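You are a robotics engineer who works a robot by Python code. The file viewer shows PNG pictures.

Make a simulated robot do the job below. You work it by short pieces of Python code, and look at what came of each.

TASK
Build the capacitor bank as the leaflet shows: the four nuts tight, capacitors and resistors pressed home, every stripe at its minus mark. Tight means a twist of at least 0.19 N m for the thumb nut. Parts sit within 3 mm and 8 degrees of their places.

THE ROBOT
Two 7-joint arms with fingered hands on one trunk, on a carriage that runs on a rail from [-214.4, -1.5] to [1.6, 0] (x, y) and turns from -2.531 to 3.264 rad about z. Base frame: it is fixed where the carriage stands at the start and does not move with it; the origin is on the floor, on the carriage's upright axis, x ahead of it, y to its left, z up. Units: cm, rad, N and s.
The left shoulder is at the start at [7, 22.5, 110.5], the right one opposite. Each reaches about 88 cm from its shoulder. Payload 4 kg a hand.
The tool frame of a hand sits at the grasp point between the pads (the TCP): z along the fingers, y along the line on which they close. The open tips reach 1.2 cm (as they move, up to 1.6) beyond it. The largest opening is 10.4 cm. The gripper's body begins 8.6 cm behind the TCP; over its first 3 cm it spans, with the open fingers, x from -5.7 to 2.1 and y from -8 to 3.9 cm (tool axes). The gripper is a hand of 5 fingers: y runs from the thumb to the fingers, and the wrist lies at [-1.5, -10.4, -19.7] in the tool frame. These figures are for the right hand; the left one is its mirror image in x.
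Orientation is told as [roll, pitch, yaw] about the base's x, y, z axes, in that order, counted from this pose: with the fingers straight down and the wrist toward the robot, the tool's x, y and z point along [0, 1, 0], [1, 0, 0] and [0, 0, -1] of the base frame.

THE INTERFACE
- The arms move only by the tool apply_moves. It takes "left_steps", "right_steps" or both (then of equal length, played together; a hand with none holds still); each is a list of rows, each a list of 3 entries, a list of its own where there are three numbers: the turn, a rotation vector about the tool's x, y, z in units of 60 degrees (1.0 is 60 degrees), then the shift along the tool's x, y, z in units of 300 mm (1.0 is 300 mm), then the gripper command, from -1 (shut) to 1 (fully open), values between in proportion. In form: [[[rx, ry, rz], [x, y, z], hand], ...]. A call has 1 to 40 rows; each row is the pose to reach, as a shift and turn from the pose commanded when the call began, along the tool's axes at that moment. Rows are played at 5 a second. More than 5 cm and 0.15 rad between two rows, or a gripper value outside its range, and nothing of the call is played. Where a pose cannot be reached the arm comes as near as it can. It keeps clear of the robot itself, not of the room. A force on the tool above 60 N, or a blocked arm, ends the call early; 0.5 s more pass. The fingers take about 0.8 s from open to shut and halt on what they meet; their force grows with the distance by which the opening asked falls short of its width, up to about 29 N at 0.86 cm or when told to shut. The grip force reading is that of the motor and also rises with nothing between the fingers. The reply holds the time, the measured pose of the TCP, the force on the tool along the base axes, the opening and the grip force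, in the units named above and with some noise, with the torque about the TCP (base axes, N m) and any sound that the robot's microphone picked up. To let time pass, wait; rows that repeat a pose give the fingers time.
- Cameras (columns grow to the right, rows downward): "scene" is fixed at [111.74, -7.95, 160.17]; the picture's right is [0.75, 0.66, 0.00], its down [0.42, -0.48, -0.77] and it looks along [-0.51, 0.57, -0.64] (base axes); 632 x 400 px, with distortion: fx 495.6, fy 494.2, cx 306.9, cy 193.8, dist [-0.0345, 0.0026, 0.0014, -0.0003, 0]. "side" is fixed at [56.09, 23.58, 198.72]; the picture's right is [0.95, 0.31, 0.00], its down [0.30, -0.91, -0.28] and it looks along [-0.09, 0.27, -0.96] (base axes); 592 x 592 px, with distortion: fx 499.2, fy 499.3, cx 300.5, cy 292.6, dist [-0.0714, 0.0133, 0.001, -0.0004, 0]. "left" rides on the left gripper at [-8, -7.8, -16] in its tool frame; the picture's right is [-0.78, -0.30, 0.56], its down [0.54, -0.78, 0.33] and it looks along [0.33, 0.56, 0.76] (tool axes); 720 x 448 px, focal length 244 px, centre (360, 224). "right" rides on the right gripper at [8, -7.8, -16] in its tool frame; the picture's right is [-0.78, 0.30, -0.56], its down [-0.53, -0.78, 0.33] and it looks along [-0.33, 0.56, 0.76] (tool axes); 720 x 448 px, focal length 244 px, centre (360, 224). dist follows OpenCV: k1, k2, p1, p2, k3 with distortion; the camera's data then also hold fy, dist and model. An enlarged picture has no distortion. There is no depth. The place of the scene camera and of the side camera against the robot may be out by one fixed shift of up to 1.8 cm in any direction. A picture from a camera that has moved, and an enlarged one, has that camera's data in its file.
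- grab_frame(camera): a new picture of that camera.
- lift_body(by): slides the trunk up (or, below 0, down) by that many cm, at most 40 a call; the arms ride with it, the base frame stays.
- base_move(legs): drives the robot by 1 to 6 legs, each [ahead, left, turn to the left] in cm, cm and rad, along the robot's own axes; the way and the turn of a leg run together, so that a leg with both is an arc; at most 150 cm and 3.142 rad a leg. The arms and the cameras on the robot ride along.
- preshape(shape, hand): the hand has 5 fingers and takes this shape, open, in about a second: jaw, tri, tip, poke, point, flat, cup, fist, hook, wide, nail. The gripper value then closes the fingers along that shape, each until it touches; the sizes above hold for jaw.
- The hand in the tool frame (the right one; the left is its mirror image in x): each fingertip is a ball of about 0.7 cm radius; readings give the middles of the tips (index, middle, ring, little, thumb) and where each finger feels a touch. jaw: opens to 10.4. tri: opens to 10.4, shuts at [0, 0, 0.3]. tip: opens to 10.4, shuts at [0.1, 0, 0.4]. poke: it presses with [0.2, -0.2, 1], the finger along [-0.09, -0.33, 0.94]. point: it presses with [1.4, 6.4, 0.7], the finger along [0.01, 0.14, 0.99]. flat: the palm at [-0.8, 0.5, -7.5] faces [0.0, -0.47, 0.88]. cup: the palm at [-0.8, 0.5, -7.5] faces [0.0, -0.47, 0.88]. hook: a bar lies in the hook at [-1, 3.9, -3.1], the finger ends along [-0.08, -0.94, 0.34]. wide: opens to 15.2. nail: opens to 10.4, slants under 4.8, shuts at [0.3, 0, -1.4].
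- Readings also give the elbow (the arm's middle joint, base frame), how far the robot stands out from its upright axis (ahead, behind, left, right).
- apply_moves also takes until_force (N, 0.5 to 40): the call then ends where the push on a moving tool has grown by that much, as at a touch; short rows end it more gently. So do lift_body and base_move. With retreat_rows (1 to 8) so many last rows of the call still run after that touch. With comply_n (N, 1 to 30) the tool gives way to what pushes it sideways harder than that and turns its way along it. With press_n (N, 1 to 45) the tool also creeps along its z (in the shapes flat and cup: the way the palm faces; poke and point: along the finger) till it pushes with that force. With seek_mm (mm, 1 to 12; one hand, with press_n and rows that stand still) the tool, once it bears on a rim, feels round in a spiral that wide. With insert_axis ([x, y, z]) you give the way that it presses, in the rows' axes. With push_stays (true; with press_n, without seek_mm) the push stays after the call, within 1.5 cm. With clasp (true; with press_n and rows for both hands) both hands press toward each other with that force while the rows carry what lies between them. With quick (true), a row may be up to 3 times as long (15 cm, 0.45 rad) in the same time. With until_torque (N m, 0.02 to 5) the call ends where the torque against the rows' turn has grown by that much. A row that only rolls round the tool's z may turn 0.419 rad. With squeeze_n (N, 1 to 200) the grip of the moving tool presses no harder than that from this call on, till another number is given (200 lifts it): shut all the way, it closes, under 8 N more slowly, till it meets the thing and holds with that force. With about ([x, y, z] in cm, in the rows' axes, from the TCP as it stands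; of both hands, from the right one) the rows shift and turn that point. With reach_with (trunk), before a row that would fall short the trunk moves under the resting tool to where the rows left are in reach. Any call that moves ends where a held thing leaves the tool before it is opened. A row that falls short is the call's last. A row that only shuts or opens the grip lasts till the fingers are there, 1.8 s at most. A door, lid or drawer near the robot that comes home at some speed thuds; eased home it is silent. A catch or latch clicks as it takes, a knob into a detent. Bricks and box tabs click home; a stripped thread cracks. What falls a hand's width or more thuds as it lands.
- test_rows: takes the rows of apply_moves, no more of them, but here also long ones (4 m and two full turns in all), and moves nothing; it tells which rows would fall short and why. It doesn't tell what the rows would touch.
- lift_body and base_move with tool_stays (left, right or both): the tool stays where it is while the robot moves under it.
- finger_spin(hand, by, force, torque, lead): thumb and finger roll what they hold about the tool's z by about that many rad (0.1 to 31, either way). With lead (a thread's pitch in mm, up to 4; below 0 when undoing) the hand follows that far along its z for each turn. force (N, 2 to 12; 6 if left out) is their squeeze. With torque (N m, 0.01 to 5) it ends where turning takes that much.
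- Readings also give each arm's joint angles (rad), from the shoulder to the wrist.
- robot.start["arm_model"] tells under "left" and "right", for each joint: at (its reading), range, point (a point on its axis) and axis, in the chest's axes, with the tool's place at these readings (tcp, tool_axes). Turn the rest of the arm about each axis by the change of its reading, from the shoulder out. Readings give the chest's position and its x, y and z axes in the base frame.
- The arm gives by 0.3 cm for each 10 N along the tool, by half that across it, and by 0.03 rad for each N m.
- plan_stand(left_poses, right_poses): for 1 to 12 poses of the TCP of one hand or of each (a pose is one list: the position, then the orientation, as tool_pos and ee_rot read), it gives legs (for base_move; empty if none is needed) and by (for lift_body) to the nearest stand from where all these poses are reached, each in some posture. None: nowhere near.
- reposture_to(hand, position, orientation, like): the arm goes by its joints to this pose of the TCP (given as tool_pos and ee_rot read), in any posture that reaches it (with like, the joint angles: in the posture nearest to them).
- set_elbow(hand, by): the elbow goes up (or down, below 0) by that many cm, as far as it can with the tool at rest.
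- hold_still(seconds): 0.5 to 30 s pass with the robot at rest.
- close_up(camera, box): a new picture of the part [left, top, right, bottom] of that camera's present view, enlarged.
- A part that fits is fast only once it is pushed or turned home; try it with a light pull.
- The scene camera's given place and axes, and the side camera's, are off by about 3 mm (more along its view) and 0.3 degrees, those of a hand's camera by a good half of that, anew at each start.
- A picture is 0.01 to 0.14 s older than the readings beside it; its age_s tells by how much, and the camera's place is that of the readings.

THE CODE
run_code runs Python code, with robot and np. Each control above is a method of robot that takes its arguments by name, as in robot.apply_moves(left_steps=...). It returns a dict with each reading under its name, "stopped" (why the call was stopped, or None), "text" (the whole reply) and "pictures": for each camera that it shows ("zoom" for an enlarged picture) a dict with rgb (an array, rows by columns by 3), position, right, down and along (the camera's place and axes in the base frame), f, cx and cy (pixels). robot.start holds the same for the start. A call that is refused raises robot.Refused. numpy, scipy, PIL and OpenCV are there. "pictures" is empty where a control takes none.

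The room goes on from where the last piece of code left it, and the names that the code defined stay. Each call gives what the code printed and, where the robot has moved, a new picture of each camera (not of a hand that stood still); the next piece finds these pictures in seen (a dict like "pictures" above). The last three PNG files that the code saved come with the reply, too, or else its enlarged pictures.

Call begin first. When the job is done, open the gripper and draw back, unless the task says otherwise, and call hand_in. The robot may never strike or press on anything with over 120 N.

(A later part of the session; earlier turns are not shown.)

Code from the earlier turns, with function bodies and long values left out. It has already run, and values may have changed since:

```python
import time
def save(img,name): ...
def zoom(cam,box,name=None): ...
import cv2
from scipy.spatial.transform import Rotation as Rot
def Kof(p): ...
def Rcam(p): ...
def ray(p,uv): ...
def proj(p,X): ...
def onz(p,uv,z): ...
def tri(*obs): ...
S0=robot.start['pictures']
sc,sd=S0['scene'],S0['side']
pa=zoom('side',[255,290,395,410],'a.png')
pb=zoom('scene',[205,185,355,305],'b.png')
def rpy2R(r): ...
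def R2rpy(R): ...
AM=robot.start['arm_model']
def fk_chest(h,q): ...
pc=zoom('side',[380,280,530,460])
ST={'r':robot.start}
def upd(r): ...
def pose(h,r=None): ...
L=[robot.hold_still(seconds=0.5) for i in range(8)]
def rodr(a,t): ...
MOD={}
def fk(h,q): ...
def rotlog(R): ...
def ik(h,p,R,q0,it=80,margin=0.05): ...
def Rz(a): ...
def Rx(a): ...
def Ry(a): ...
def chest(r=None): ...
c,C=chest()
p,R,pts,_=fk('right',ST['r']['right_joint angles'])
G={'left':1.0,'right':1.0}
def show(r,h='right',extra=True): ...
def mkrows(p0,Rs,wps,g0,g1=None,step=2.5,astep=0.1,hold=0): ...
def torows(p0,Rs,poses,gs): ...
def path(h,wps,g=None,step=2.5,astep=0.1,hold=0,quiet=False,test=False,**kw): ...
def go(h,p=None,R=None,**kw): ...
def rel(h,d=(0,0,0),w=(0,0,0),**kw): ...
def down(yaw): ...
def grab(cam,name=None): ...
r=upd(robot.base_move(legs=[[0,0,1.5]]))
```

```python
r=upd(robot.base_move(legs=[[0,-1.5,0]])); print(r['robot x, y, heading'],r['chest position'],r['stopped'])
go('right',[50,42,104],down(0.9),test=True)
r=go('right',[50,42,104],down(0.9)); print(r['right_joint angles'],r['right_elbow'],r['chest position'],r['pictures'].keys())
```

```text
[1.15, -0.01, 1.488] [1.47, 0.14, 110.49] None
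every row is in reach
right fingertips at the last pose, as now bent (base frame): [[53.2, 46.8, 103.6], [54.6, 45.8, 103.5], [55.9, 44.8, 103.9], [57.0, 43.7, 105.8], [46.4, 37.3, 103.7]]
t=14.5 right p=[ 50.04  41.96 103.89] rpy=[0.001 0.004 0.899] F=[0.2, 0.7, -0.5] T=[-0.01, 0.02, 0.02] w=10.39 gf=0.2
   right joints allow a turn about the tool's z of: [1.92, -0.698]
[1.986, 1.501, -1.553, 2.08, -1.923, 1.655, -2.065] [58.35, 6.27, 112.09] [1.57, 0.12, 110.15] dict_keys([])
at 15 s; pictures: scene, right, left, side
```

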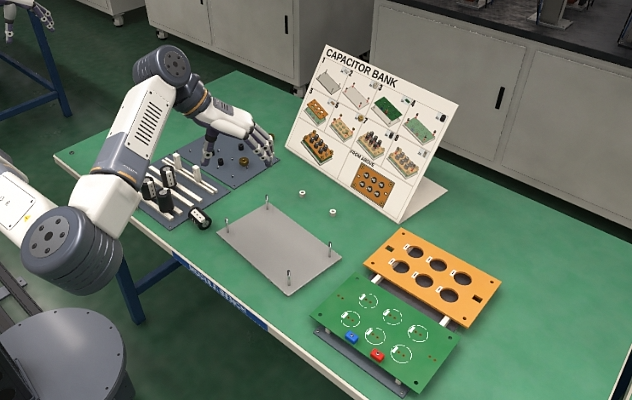

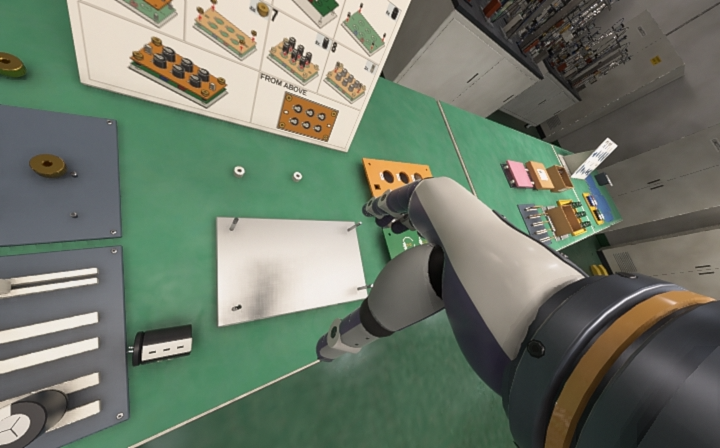

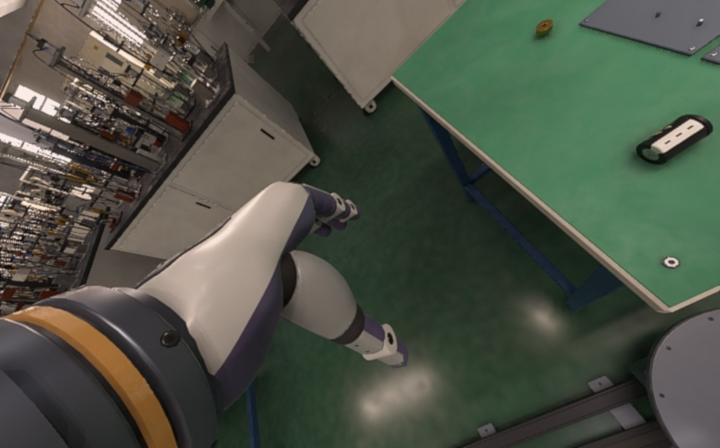

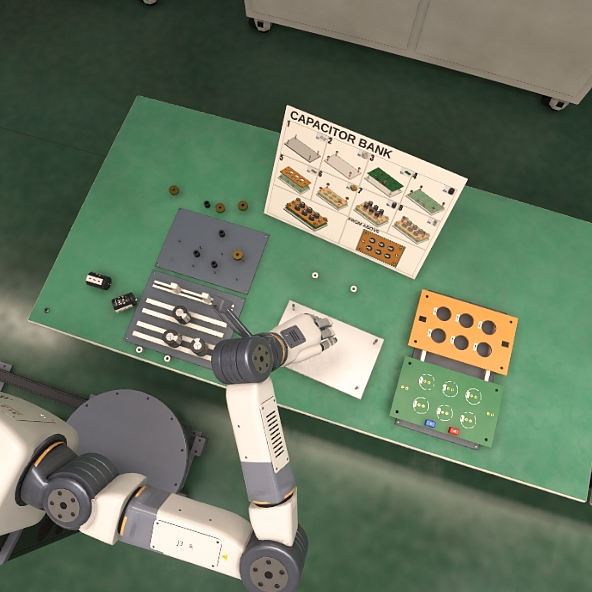

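```python
def zat(cam,X,half,name=None,ref=None):
    """zoom around the 3D point X; half = half width in px of the camera's view"""
    ref=ref or (S0[cam] if cam in('scene','side') else camnow(cam))
    u,v=proj(ref,X); H,W=S0[cam]['rgb'].shape[:2]; hy=half*H/W
    u=np.clip(u,half,W-half); v=np.clip(v,hy,H-hy)
    return zoom(cam,[u-half,v-hy,u+half,v+hy],name)
CAMT={}
for h in ['left','right']:
    p,R=pose(h,robot.start); c=S0[h]
    CAMT[h]=(R.T@(c['position']-p),Rcam(c)@R)
print(CAMT)
def camnow(h):
    p,R=pose(h); t,M=CAMT[h]; A=M@R.T
    return dict(position=p+R@t,right=A[0],down=A[1],along=A[2],f=243.9,cx=360.,cy=224.)
def tile(ims,cols,name,size=None):
    ims=[np.asarray(i['rgb'] if isinstance(i,dict) else i) for i in ims]
    h=max(i.shape[0] for i in ims); w=max(i.shape[1] for i in ims)
    rows=int(np.ceil(len(ims)/cols)); o=np.zeros((rows*h,cols*w,3),np.uint8)
    for k,i in enumerate(ims): o[(k//cols)*h:(k//cols)*h+i.shape[0],(k%cols)*w:(k%cols)*w+i.shape[1]]=i
    if size: o=cv2.resize(o,None,fx=size,fy=size,interpolation=cv2.INTER_AREA)
    save(o,name)
def grip(h,g,n=1,**kw):
    r=upd(robot.apply_moves(**{h+'_steps':[[[0,0,0],[0,0,0],float(g)]]*n},**kw)); G[h]=g; return r
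def shape(h,s):
    r=upd(robot.preshape(shape=s,hand=h)); G[h]=1.0; return r
ims=[]
for s in ['wide','tri','tip','nail']:
    r=shape('right',s); print(s,r['right_gripper_width'],r['right_fingertips'])
    p=pose('right')[0]
    ims.append(zat('scene',p+[0,0,4],62)); ims.append(zoom('right',[220,150,520,420]))
    if s=='wide': continue
    r=grip('right',-0.65); print(s,r['right_gripper_width'],r['right_fingertips'])
    ims.append(zat('scene',p+[0,0,4],62)); ims.append(zoom('right',[220,150,520,420]))
tile(ims[:6],2,'a.png'); tile(ims[6:10],2,'b.png'); tile(ims[10:],2,'c.png')
```

```text
{'left': (array([ -7.884,  -7.73 , -16.128]), array([[-0.776, -0.296,  0.557],
       [ 0.535, -0.777,  0.333],
       [ 0.334,  0.556,  0.761]])), 'right': (array([  8.2  ,  -7.718, -15.965]), array([[-0.776,  0.297, -0.557],
       [-0.535, -0.778,  0.33 ],
       [-0.335,  0.553,  0.762]]))}
wide 14.91 [[0.61, 8.16, -1.39], [-1.09, 8.23, -1.19], [-2.74, 8.21, -1.55], [-4.54, 7.53, -3.55], [-0.03, -8.25, -1.38]]
tri 9.93 [[0.84, 5.87, 0.18], [-0.95, 6.04, 0.41], [-2.52, -0.63, -5.02], [-3.58, -0.9, -5.69], [0.1, -6.01, 0.09]]
tri 1.76 [[0.9, 1.53, 0.45], [-0.83, 1.48, 0.39], [-2.51, -0.77, -5.59], [-3.61, -0.79, -6.22], [-0.03, -1.56, 0.32]]
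tip 9.88 [[0.09, 5.78, 0.29], [-0.84, -0.5, -4.37], [-2.43, -0.69, -5.47], [-3.61, -0.79, -6.22], [-0.05, -5.89, 0.17]]
tip 1.76 [[-0.01, 1.52, 0.43], [-0.9, -0.35, -4.79], [-2.49, -0.71, -5.63], [-3.76, -0.8, -6.13], [0.0, -1.68, 0.26]]
nail 9.31 [[0.0, 5.78, 0.17], [-0.9, -0.35, -4.79], [-2.49, -0.71, -5.63], [-3.76, -0.8, -6.13], [0.03, -5.85, 0.2]]
nail 1.89 [[0.35, 1.58, -1.44], [-0.9, -0.35, -4.79], [-2.48, -0.64, -5.54], [-3.55, -0.81, -6.25], [0.26, -1.71, -1.41]]
at 24 s; pictures: scene, right, side, a.png, b.png, c.png
```

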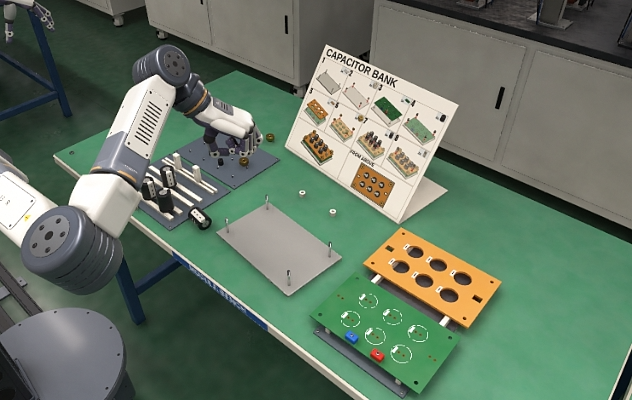

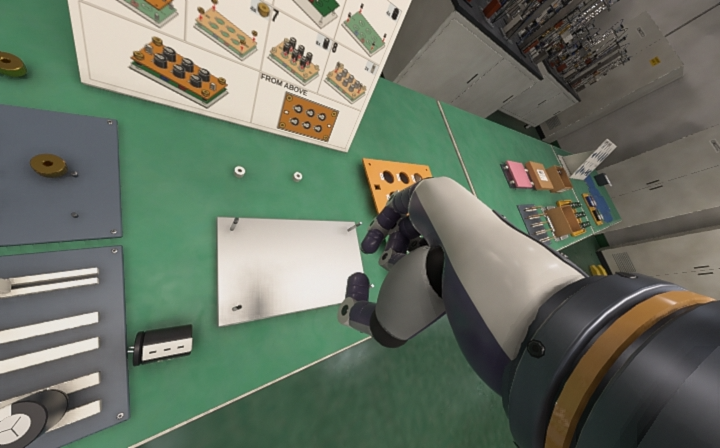

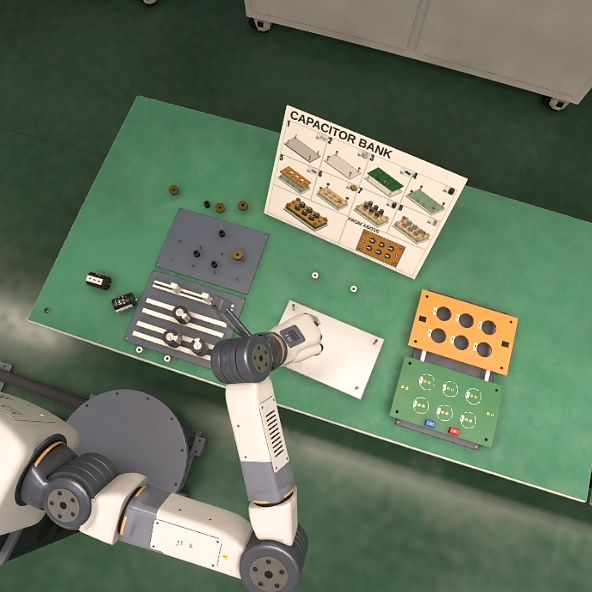

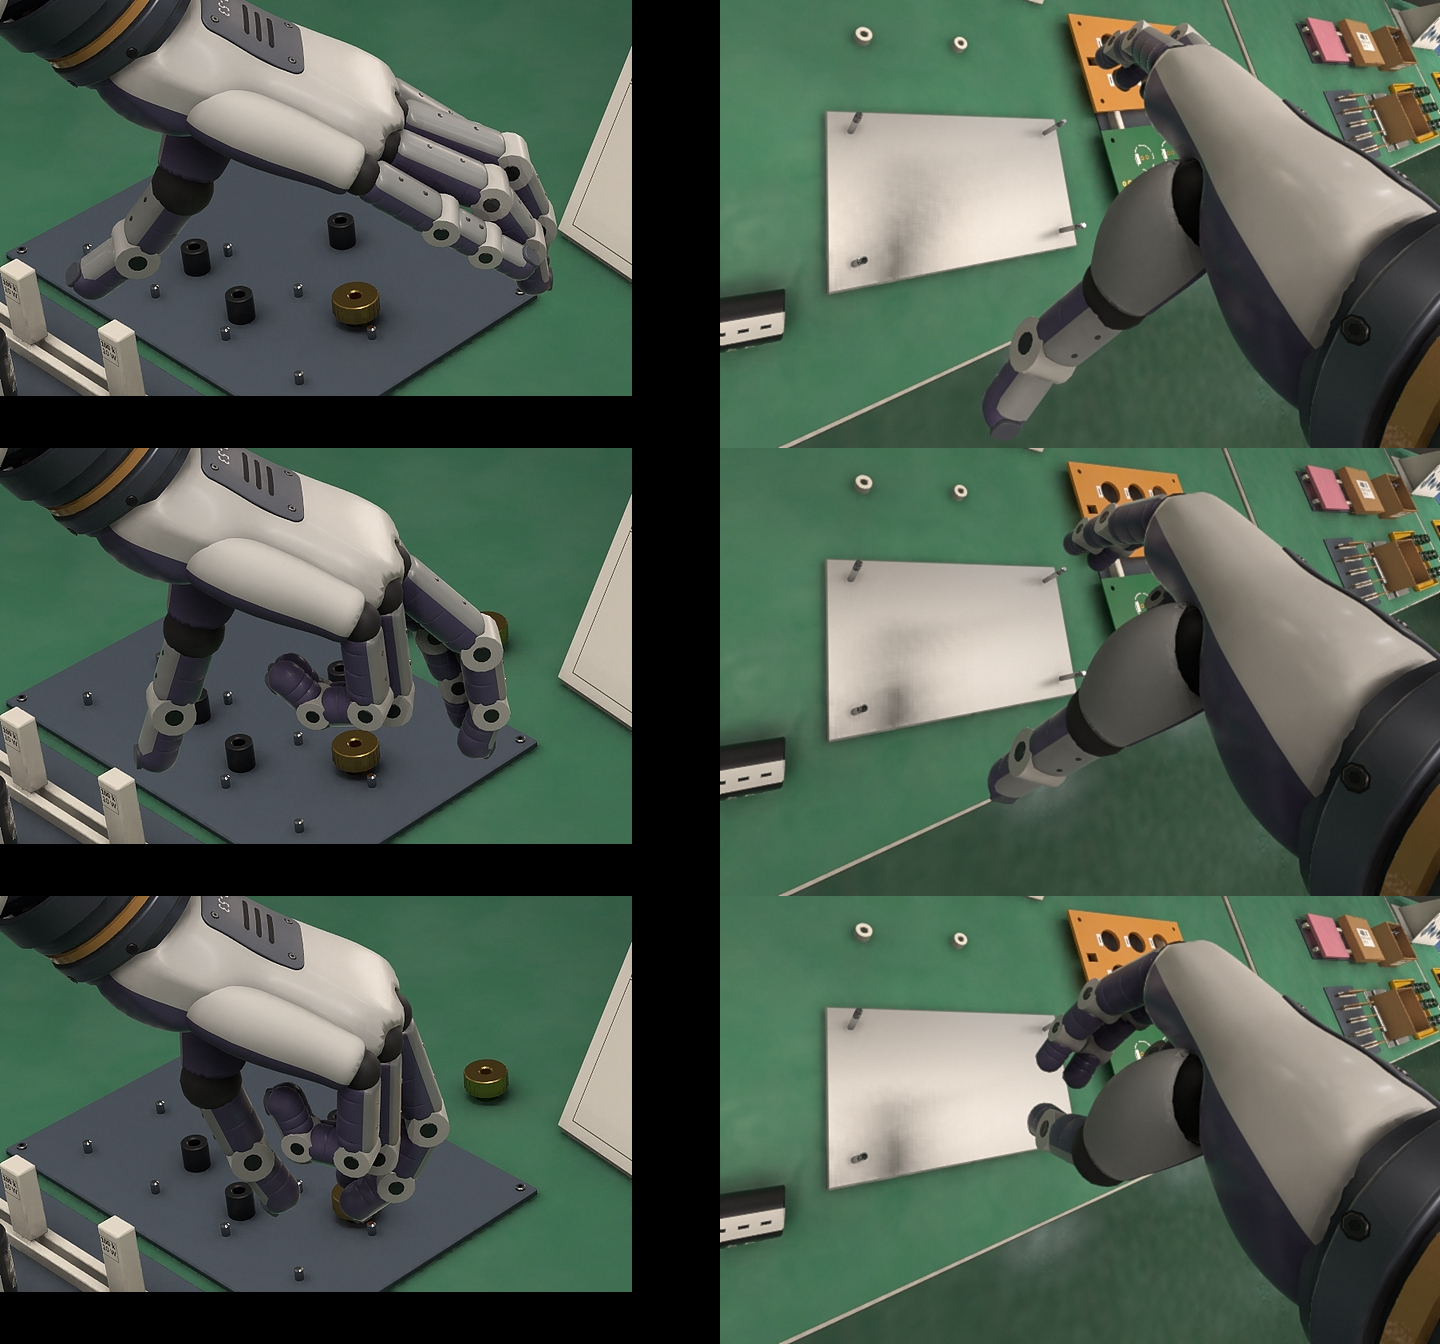

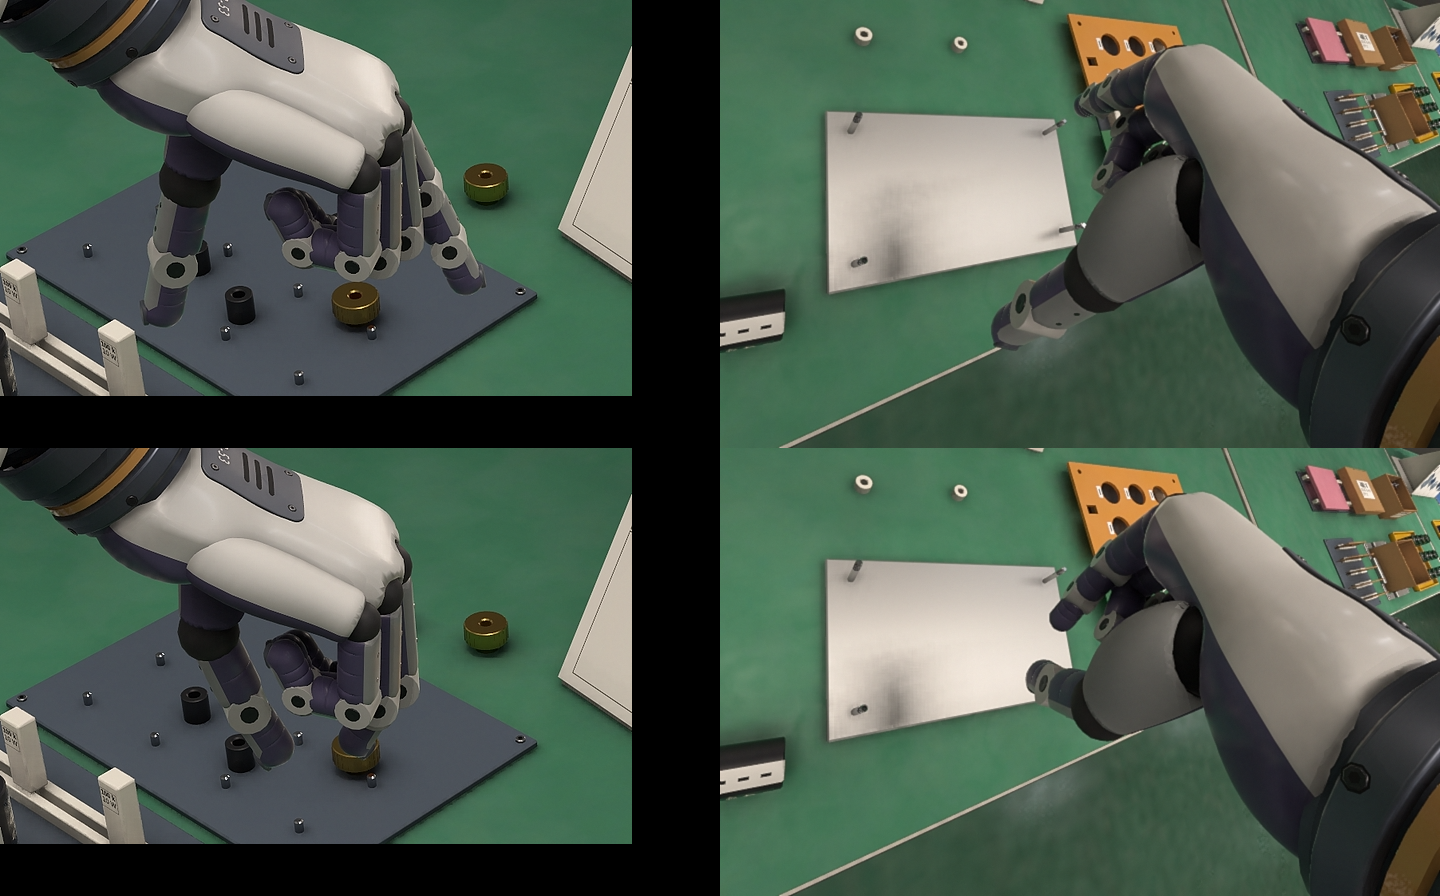

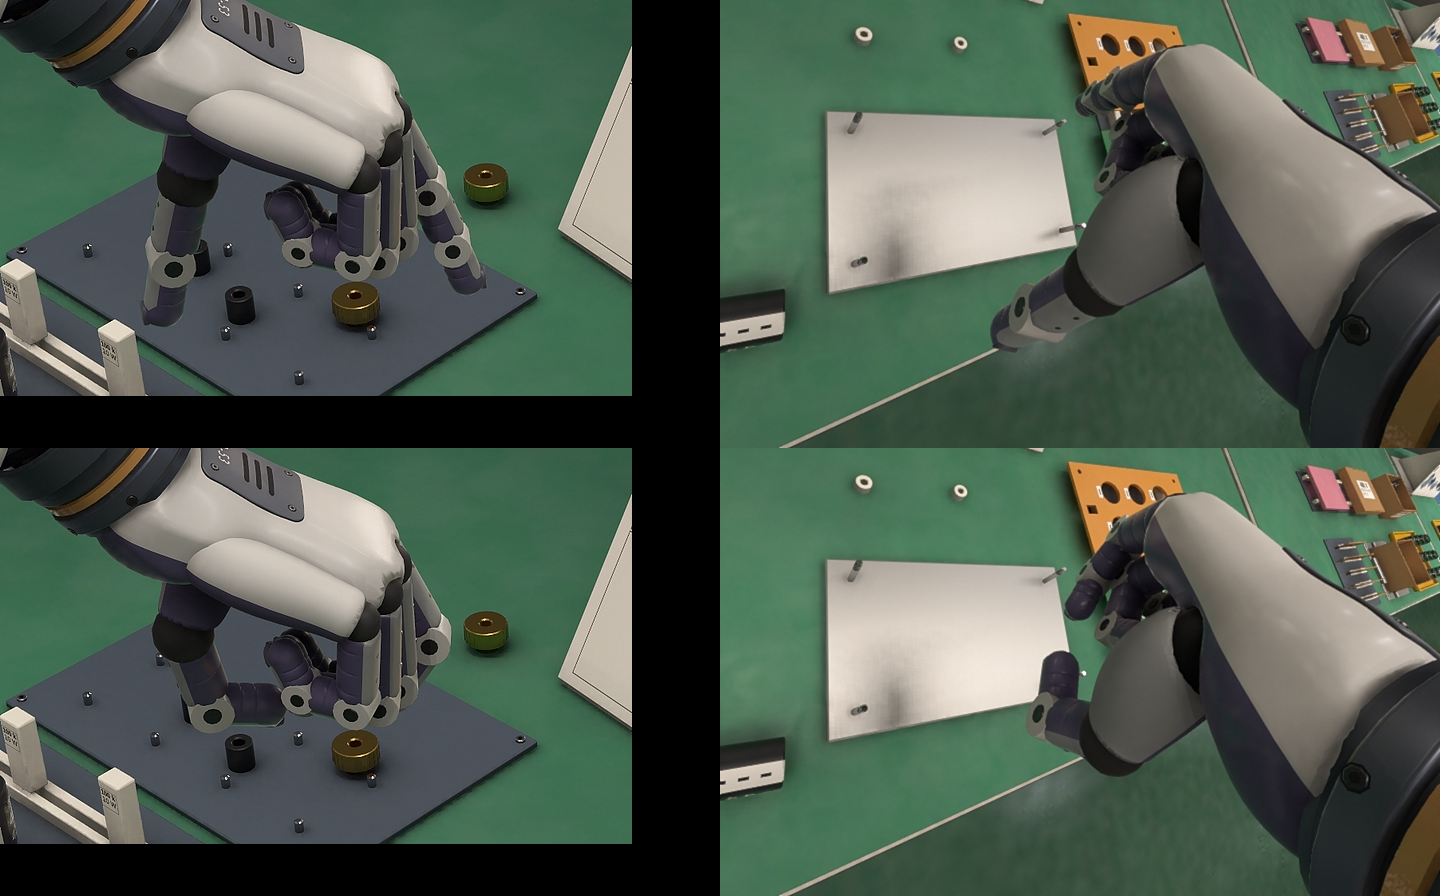

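```python
shape('right','tip')
go('right',[66,22,104],down(0.9))
qa=zoom('side',[80,255,260,385],'a.png'); qb=zoom('side',[150,175,290,300],'b.png')
qc=zoom('scene',[95,125,235,235]); qd=zoom('scene',[165,105,300,195]); tile([qc,qd],1,'c.png')
```

```text
t=28.3 right p=[ 66.02  21.99 103.85] rpy=[0.002 0.    0.901] F=[0.1, 0.1, -0.1] T=[0.01, 0.0, 0.02] w=9.92 gf=0.0
   right joints allow a turn about the tool's z of: [5.934, -0.175]
at 28 s; pictures: scene, right, side, a.png, b.png, c.png
```

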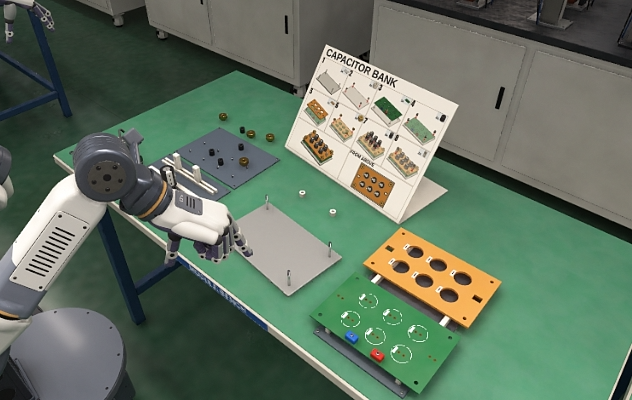

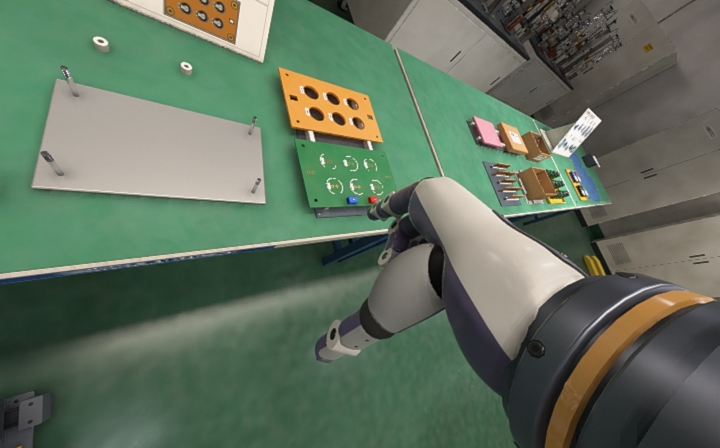

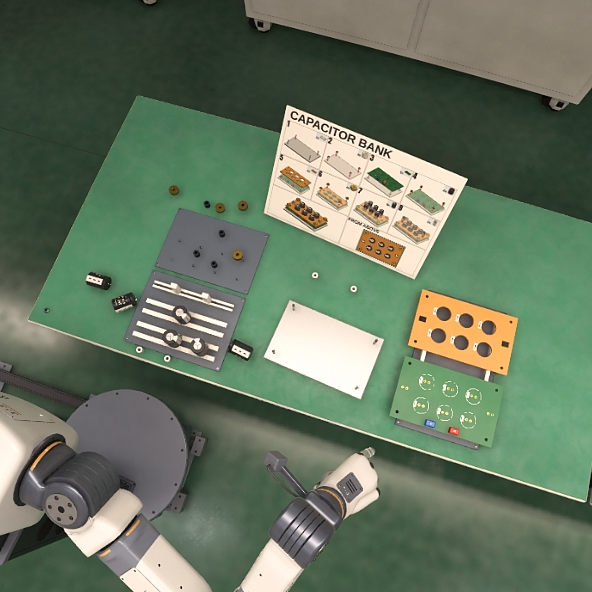

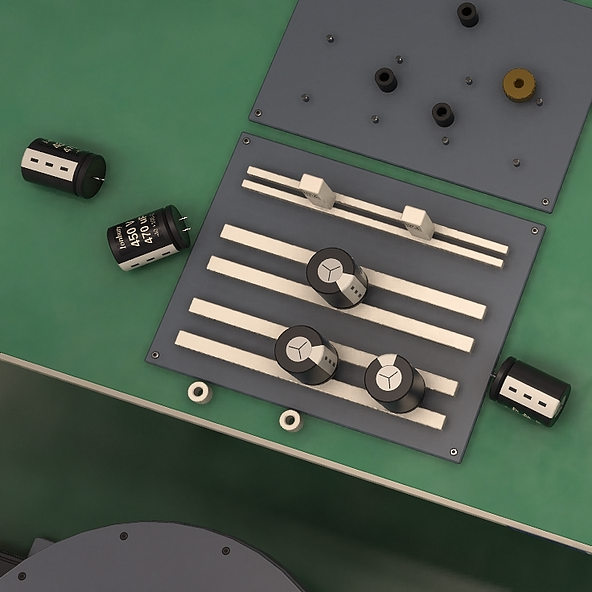

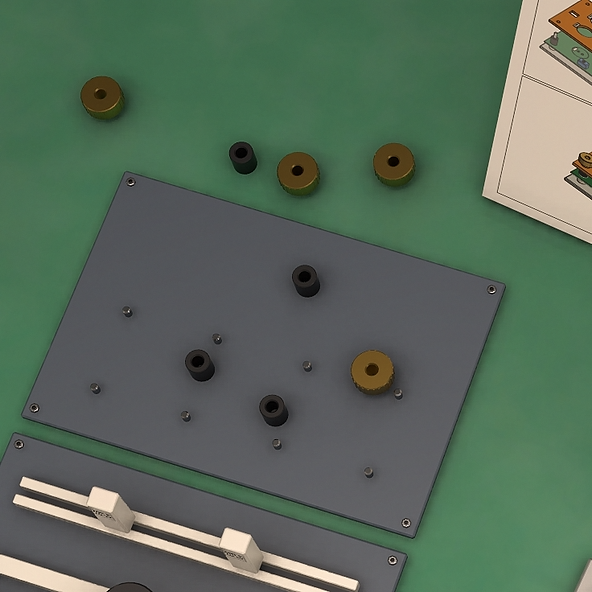

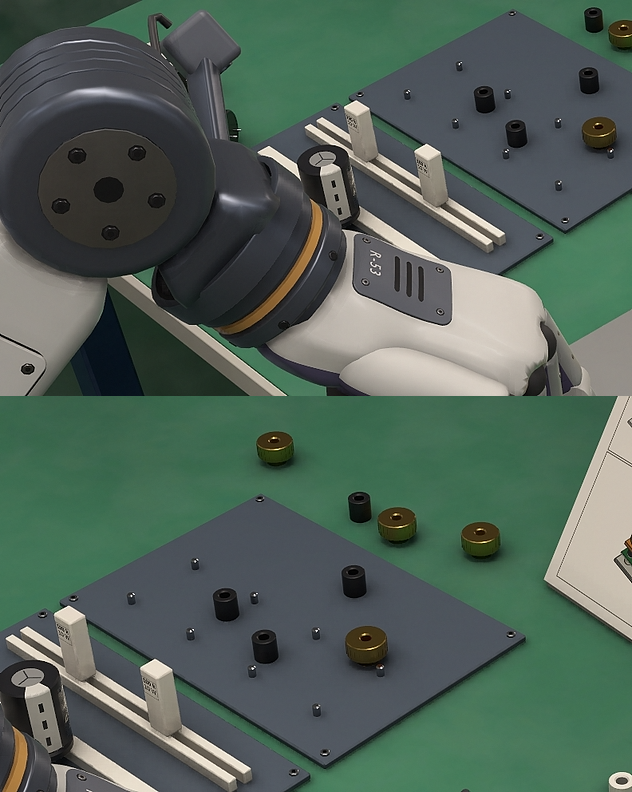

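```python
print(ST['r']['right_joint angles'],ST['r']['right_elbow'],ST['r']['chest position'])
LM={}
for i,uv in enumerate([(127,348),(199,330.5),(276,354.5),(353,379),(180,407),(258,432),(336.5,457),(409,438)]): LM['pad%d'%i]=[onz(pc,uv,81.85),1.2]
for i,uv in enumerate([(226,100),(299,123),(373,146),(207,171),(283,194),(358,217)]): LM['mk%d'%i]=[onz(pc,uv,82.1),0.9]
for i,uv in enumerate([(131,182),(492,289),(406,523),(34,408),(19,444),(392,560)]): LM['sc%d'%i]=[onz(qb,uv,80.1),0.45]
for i,uv in enumerate([(155,355),(454,452)]): LM['sc%d'%(6+i)]=[onz(qa,uv,80.1),0.45]
LM['ws0']=[tri((pb,(389,24)),(pa,(415,36)))[0],0.8]
LM['ws0']=[onz(sd,(315,274.6),80.8),0.8]; LM['ws1']=[onz(pa,(415,36),80.8),0.8]
LM['ws2']=[onz(qa,(198,390),80.8),0.8]; LM['ws3']=[onz(qa,(290,418),80.8),0.8]
print(tri((qb,(131,182)),(qd,(259,498-396))),tri((qb,(492,289)),(qd,(511,634-396))),tri((qb,(406,523)),(qd,(325,752-396))),tri((pb,(490,86)),(pa,(415,36))))
def rect(p,X,half,res=0.02,ex=(1,0,0),ey=(0,-1,0)):
    n=int(round(half/res)); a=np.arange(-n,n+1)*res
    A,B=np.meshgrid(a,a); P=np.array(X)[None,None]+A[...,None]*np.array(ex,float)+B[...,None]*np.array(ey,float)
    c=(P-p['position'])@Rcam(p).T
    x=c[...,0]/c[...,2];y=c[...,1]/c[...,2]
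    if p.get('dist') is not None:
        k1,k2,p1,p2,k3=p['dist'];r2=x*x+y*y;d=1+k1*r2+k2*r2*r2
        x,y=x*d+2*p1*x*y+p2*(r2+2*x*x),y*d+p1*(r2+2*y*y)+2*p2*x*y
    u=x*p['f']+p['cx'];v=y*p.get('fy',p['f'])+p['cy']
    return cv2.remap(p['rgb'],u.astype(np.float32),v.astype(np.float32),cv2.INTER_CUBIC)
TPL={};OBS=[]
t0=time.time()
for k,(X,hs) in LM.items():
    p=zat('side',X,49); TPL[k]=(p,rect(p,X,hs))
print(time.time()-t0)
tile([rect(TPL[k][0],LM[k][0],1.4) for k in LM],9,'a.png')
print({k:v[0] for k,v in LM.items()})
```

```text
[2.129, 2.096, -1.407, 1.991, -1.84, 1.677, -2.794] [53.73, -10.53, 103.02] [1.51, 0.08, 110.8]
(array([ 8.541, 68.821, 80.398]), [0.417, 0.417]) (array([32.183, 69.144, 80.085]), [0.408, 0.408]) (array([32.292, 53.37 , 80.186]), [0.395, 0.395]) (array([57.575, 62.267, 80.495]), [0.413, 0.413])
38.1509895324707
{'pad0': array([75.473, 42.188, 81.85 ]), 'pad1': array([80.082, 45.009, 81.85 ]), 'pad2': array([85.741, 45.072, 81.85 ]), 'pad3': array([91.362, 45.101, 81.85 ]), 'pad4': array([80.107, 39.353, 81.85 ]), 'pad5': array([85.775, 39.394, 81.85 ]), 'pad6': array([91.429, 39.446, 81.85 ]), 'pad7': array([96.011, 42.318, 81.85 ]), 'mk0': array([77.799, 62.213, 82.1  ]), 'mk1': array([83.392, 62.186, 82.1  ]), 'mk2': array([89.009, 62.183, 82.1  ]), 'mk3': array([77.756, 56.501, 82.1  ]), 'mk4': array([83.488, 56.567, 82.1  ]), 'mk5': array([89.103, 56.609, 82.1  ]), 'sc0': array([ 8.207, 68.573, 80.1  ]), 'sc1': array([31.962, 68.788, 80.1  ]), 'sc2': array([32.065, 53.054, 80.1  ]), 'sc3': array([ 8.284, 52.869, 80.1  ]), 'sc4': array([ 8.321, 50.47 , 80.1  ]), 'sc5': array([32.058, 50.654, 80.1  ]), 'sc6': array([ 8.45 , 32.724, 80.1  ]), 'sc7': array([32.256, 32.923, 80.1  ]), 'ws0': array([47.182, 62.318, 80.8  ]), 'ws1': array([57.318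, 61.825, 80.8  ]), 'ws2': array([12.814, 31.249, 80.8  ]), 'ws3': array([20.063, 31.444, 80.8  ])}
at 28 s; pictures: a.png
```

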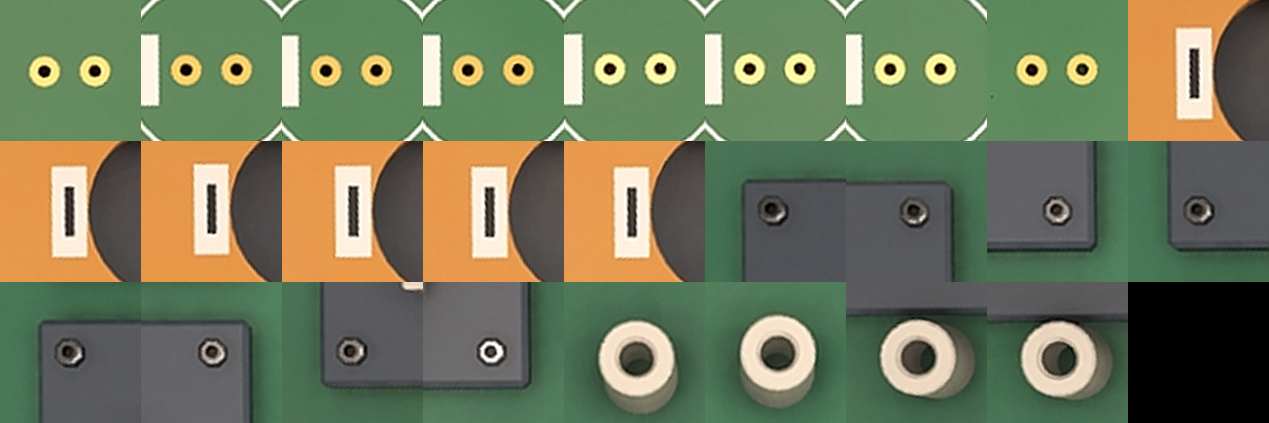

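```python
from scipy.optimize import least_squares
def gm(im,s=1.5):
    im=cv2.GaussianBlur(im.astype(np.float32),(0,0),s)
    g=np.sqrt((cv2.Sobel(im,cv2.CV_32F,1,0)**2+cv2.Sobel(im,cv2.CV_32F,0,1)**2).sum(2)); return np.sqrt(g)
def peak(m):
    y,x=np.unravel_index(np.argmax(m),m.shape); s=m[y,x]
    if 0<x<m.shape[1]-1 and 0<y<m.shape[0]-1:
        dx=0.5*(m[y,x-1]-m[y,x+1])/(m[y,x-1]-2*s+m[y,x+1]); dy=0.5*(m[y-1,x]-m[y+1,x])/(m[y-1,x]-2*s+m[y+1,x])
        return x+dx,y+dy,s
    return x,y,0
def match(p,k,X,search=1.5,res=0.02):
    hs=LM[k][1]; T=gm(TPL[k][1]); im=rect(p,X,hs+search,res)
    m=cv2.matchTemplate(gm(im),T,cv2.TM_CCOEFF_NORMED); x,y,s=peak(m); c=(m.shape[0]-1)/2
    Xm=np.array(X)+[(x-c)*res,-(y-c)*res,0]
    return proj(p,Xm),s,Xm
def handfree(u,v):
    return 15<u<705 and 12<v<436 and (u<300 or v<165 or (u<345 and v<300))
def inside(p,X,m=1.5):
    uv=proj(p,np.array(X)+np.array([[m,m,0],[-m,m,0],[m,-m,0],[-m,-m,0]])); H,W=p['rgb'].shape[:2]
    return (uv[:,0]>0).all() and (uv[:,0]<W).all() and (uv[:,1]>0).all() and (uv[:,1]<H).all()
EST={k:LM[k][0].copy() for k in LM}
def observe(cam,keys=None,search=1.5,half=80,maxd=60):
    ref=camnow(cam) if cam in('left','right') else S0[cam]; zs=[];ims=[];out=[]
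    for k in (keys or LM):
        X=EST[k] if cam in('left','right') else LM[k][0]
        if cam in('left','right'):
            d=X-ref['position']
            if d@ref['along']<5 or np.linalg.norm(d)>maxd or -d[2]/np.linalg.norm(d)<0.55 or not handfree(*proj(ref,X)): continue
        p=next((z for z in zs if inside(z,X,LM[k][1]+search)),None)
        if p is None: p=zat(cam,X,half); zs.append(p)
        uv,s,Xm=match(p,k,X,search); out.append((k,round(float(s),2),(Xm-X)[:2].round(2).tolist()))
        ims.append(rect(p,Xm,1.2,0.03))
        o={kk:v for kk,v in p.items() if kk!='rgb'}
        if s>0.55: OBS.append(dict(cam=cam,k=k,uv=uv,p=o,pose=pose(cam) if cam in('left','right') else None,s=s,t=ST['r']['time']))
    print(cam,out); return ims
for k in LM:
    o={kk:v for kk,v in TPL[k][0].items() if kk!='rgb'}
    OBS.append(dict(cam='side',k=k,uv=proj(o,LM[k][0]),p=o,pose=None,s=1,t=0))
ims=observe('right')
go('right',[76,38,97],down(0.8)); print(ST['r']['right_joint angles'],ST['r']['right_elbow'])
ims+=observe('right')
tile(ims,12,'a.png')
```

```text
right [('pad0', 0.96, [1.33, 1.34]), ('pad1', 0.91, [1.38, 1.38]), ('pad4', 0.94, [1.38, 1.32]), ('mk3', 0.0, [1.36, 1.5]), ('mk4', 0.0, [1.44, 1.5]), ('ws0', 0.92, [1.11, 1.22]), ('ws1', 0.87, [1.13, 1.23])]
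t=30.6 right p=[76.19 38.01 97.2 ] rpy=[ 0.006 -0.001  0.797] F=[0.4, -0.3, 0.7] T=[0.02, 0.01, -0.03] w=9.92 gf=0.0
   right joints allow a turn about the tool's z of: [2.269, -0.175]
[1.974, 1.686, -1.726, 1.456, -1.925, 1.229, -2.67] [58.11, 0.75, 109.22]
right [('pad0', 0.98, [1.22, 1.14]), ('pad1', 0.97, [1.29, 1.19]), ('pad2', 0.97, [1.4, 1.19]), ('pad4', 0.96, [1.29, 1.09]), ('mk0', 0.0, [1.32, 1.5]), ('mk1', 0.0, [1.42, 1.5]), ('mk2', 0.0, [1.5, 1.5]), ('mk3', 0.95, [1.29, 1.42]), ('mk4', 0.95, [1.41, 1.42]), ('mk5', 0.0, [1.5, 1.42]), ('ws1', 0.91, [1.01, 1.33])]
at 31 s; pictures: scene, right, side, a.png
```

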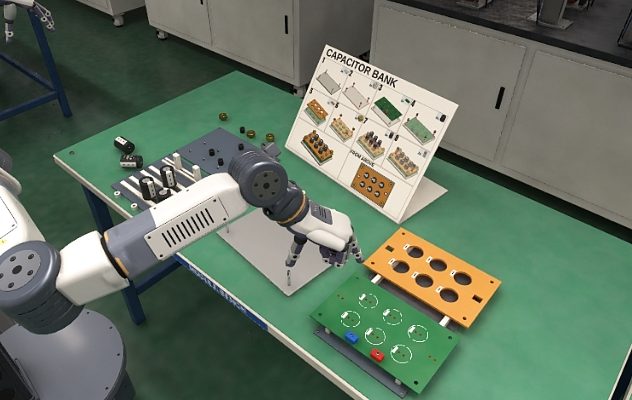

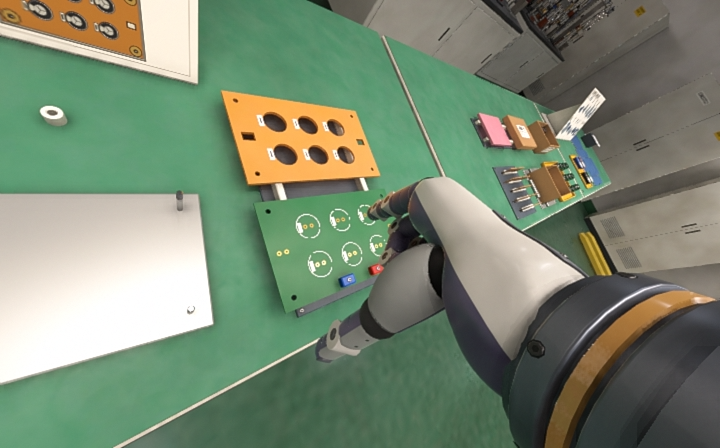

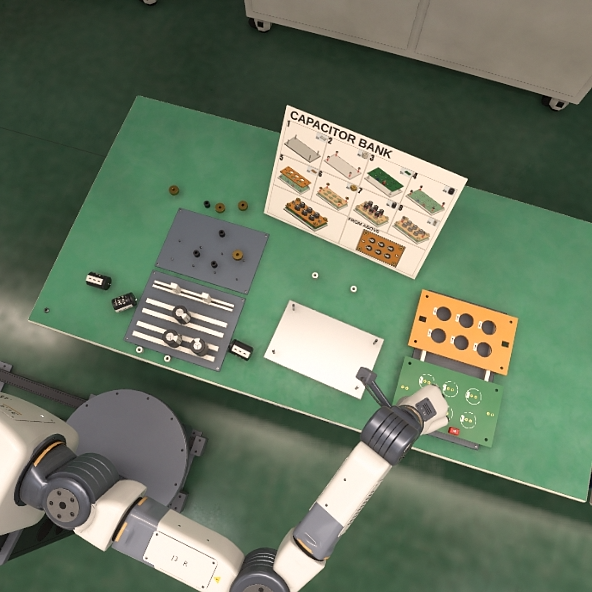

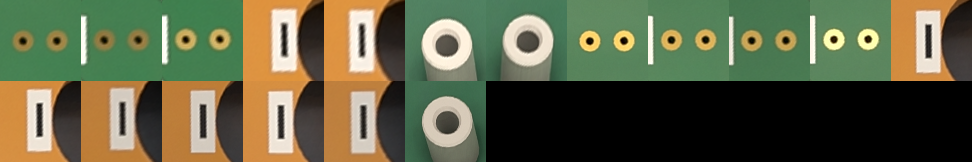

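```python
for k in EST: EST[k]=LM[k][0]+[1.2,1.2,0]
path('right',[([76,38,106],down(0.8)),([72,10,112],down(0.6))])
q=np.array(ST['r']['right_joint angles']); print(q,ST['r']['right_elbow'])
like=q.copy(); like[4]+=np.pi; like[5]*=-1; like[6]+=np.pi
try:
    r=upd(robot.reposture_to(hand='right',position=[72,10,112],orientation=[0,0,0.6],like=like.tolist())); show(r); print(r['right_joint angles'],r['right_elbow'])
except robot.Refused as e: print(e)
```

```text
t=34.2 right p=[ 71.79  10.2  112.  ] rpy=[-0.003 -0.004  0.599] F=[-0.2, -0.5, 0.1] T=[-0.02, 0.0, 0.01] w=9.92 gf=0.0
   right joints allow a turn about the tool's z of: [3.142, -0.175]
[ 1.841  2.138 -0.929  1.77  -1.848  1.847 -2.838] [52.54, -13.9, 106.96]
t=43.6 right p=[ 72.12  10.   111.95] rpy=[0.005 0.002 0.598] F=[0.0, 0.1, -0.1] T=[-0.03, 0.03, -0.02] w=9.92 gf=0.0
[1.435, 2.339, -0.892, 1.761, 1.562, -1.511, 0.349] [48.17, -18.85, 114.9]
at 44 s; pictures: scene, right, side
```

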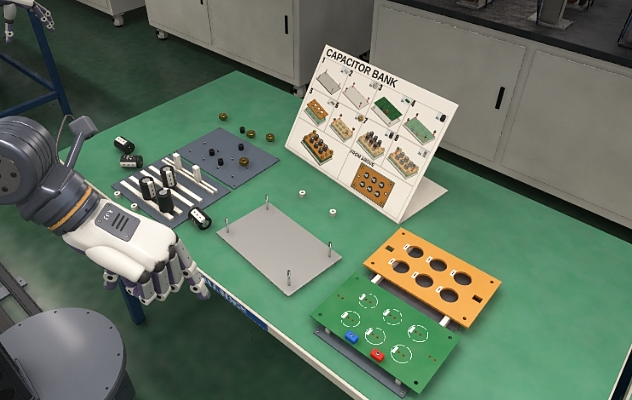

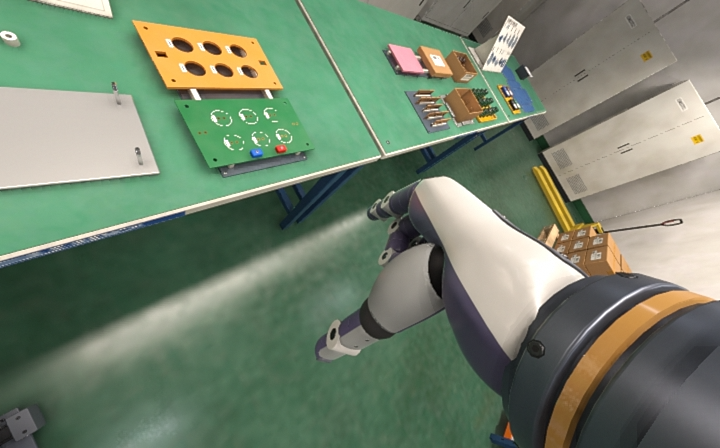

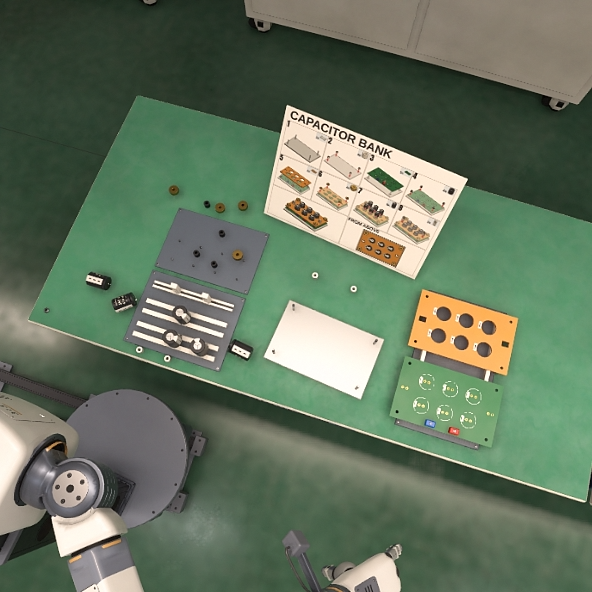

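```python
ims=observe('scene',half=53,search=1.0)
def st(h='right'):
    r=ST['r']; print('   q',r[h+'_joint angles'],'elbow',r[h+'_elbow'],'chest',r['chest position'])
def safe_go(h,p,R,**kw):
    p0,Rs=pose(h); poses=mkrows(p0,Rs,[(np.array(p,float),R)],None,step=5,astep=0.15)
    t=robot.test_rows(**{h+'_steps':torows(p0,Rs,poses[:40],[G[h]]*99)})['text']
    if not t.startswith('every row is in reach'): print('NOT OK',p,t); return None
    return go(h,p,R,**kw)
for p,rpy in [([82,36,100],[0,0,0.4]),([80,40,97],[0,-0.3,1.2]),([72,48,96],[0,0,0.2]),([58,50,97],[0,0,1.4])]:
    if safe_go('right',p,rpy2R(rpy)) is not None:
        st(); robot.hold_still(seconds=0.5); upd(robot.hold_still(seconds=0.5)); ims+=observe('right',search=1.0)
tile(ims,14,'a.png')
```

```text
scene [('pad0', 0.97, [0.35, 0.57]), ('pad1', 0.91, [0.38, 0.57]), ('pad2', 0.92, [0.41, 0.53]), ('pad3', 0.92, [0.45, 0.51]), ('pad4', 0.9, [0.36, 0.54]), ('pad5', 0.9, [0.39, 0.51]), ('pad6', 0.91, [0.43, 0.48]), ('pad7', 0.98, [0.48, 0.46]), ('mk0', 0.9, [0.44, 0.67]), ('mk1', 0.91, [0.46, 0.65]), ('mk2', 0.94, [0.5, 0.6]), ('mk3', 0.88, [0.4, 0.66]), ('mk4', 0.92, [0.44, 0.62]), ('mk5', 0.93, [0.48, 0.6]), ('sc0', 0.74, [0.29, 0.86]), ('sc1', 0.77, [0.41, 0.75]), ('sc2', 0.76, [0.31, 0.71]), ('sc3', 0.79, [0.18, 0.81]), ('sc4', 0.77, [0.16, 0.8]), ('sc5', 0.76, [0.29, 0.7]), ('sc6', 0.77, [0.08, 0.74]), ('sc7', 0.54, [0.31, 0.51]), ('ws0', 0.89, [0.52, 0.6]), ('ws1', 0.89, [0.57, 0.54]), ('ws2', 0.85, [0.17, 0.68]), ('ws3', 0.82, [0.21, 0.64])]
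t=46.7 right p=[82.01 35.96 99.99] rpy=[-0.002  0.001  0.402] F=[0.3, -0.3, -0.2] T=[0.02, 0.01, 0.01] w=9.92 gf=0.1
   right joints allow a turn about the tool's z of: [1.571, -1.396]
   q [1.164, 1.602, -0.888, 1.274, 1.065, -1.358, 0.738] elbow [58.62, 3.41, 110.97] chest [1.4, -0.02, 110.42]
right [('pad0', 0.98, [-0.33, -0.33]), ('pad1', 0.98, [-0.3, -0.29]), ('pad2', 0.98, [-0.24, -0.29]), ('pad3', 0.98, [-0.18, -0.28]), ('pad4', 0.97, [-0.29, -0.35]), ('pad5', 0.98, [-0.23, -0.34]), ('pad6', 0.98, [-0.18, -0.34]), ('pad7', 0.97, [-0.12, -0.31]), ('mk0', 0.97, [-0.3, -0.12]), ('mk1', 0.96, [-0.26, -0.11]), ('mk2', 0.97, [-0.2, -0.12]), ('mk3', 0.96, [-0.31, -0.18]), ('mk4', 0.95, [-0.25, -0.17]), ('mk5', 0.96, [-0.19, -0.16])]
t=49.9 right p=[80.11 39.83 97.01] rpy=[-0.004 -0.301  1.201] F=[-0.1, 0.1, 0.1] T=[0.03, 0.01, 0.01] w=9.92 gf=0.1
   right joints allow a turn about the tool's z of: [2.793, -1.047]
   q [1.183, 1.77, -1.222, 1.307, 1.869, -0.632, -0.276] elbow [57.9, -1.75, 112.89] chest [1.42, -0.02, 110.42]
right [('pad0', 0.98, [-0.06, 0.02]), ('pad1', 0.95, [0.0, 0.07]), ('pad2', 0.97, [0.1, 0.07]), ('pad4', 0.97, [0.0, -0.02]), ('mk0', 0.93, [0.0, 0.38]), ('mk1', 0.93, [0.09, 0.38]), ('mk2', 0.94, [0.18, 0.35]), ('mk3', 0.93, [-0.01, 0.29]), ('mk4', 0.94, [0.09, 0.28]), ('mk5', 0.94, [0.19, 0.28]), ('ws1', 0.89, [-0.2, 0.06])]
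t=53.6 right p=[72.03 48.   96.05] rpy=[-0.001  0.006  0.2  ] F=[0.3, -0.4, 0.5] T=[0.01, -0.01, 0.02] w=9.92 gf=0.0
   right joints allow a turn about the tool's z of: [1.222, -1.92]
   q [1.208, 1.265, -0.925, 1.316, 0.778, -1.609, 1.185] elbow [57.42, 13.67, 107.88] chest [1.5, 0.04, 110.97]
right [('pad0', 0.98, [0.11, -0.6]), ('pad1', 0.97, [0.15, -0.56]), ('mk0', 0.97, [0.15, -0.38]), ('mk1', 0.97, [0.2, -0.37]), ('mk2', 0.96, [0.27, -0.38]), ('mk3', 0.97, [0.14, -0.45]), ('mk4', 0.96, [0.21, -0.44]), ('mk5', 0.95, [0.27, -0.43]), ('ws1', 0.94, [-0.04, -0.39])]
t=57.4 right p=[58.06 50.07 97.09] rpy=[-0.006  0.     1.403] F=[0.7, -0.1, 0.2] T=[-0.02, -0.02, -0.02] w=9.92 gf=0.0
   right joints allow a turn about the tool's z of: [2.793, -1.745]
   q [1.079, 1.436, -0.85, 1.637, 1.351, -1.183, 0.269] elbow [58.65, 8.33, 109.59] chest [1.49, 0.06, 110.97]
right [('sc1', 0.9, [-0.18, 0.04]), ('sc2', 0.82, [-0.24, -0.04]), ('sc5', 0.84, [-0.25, -0.05]), ('ws0', 0.94, [-0.15, -0.03]), ('ws1', 0.91, [-0.13, -0.05])]
at 58 s; pictures: scene, right, side, a.png
```

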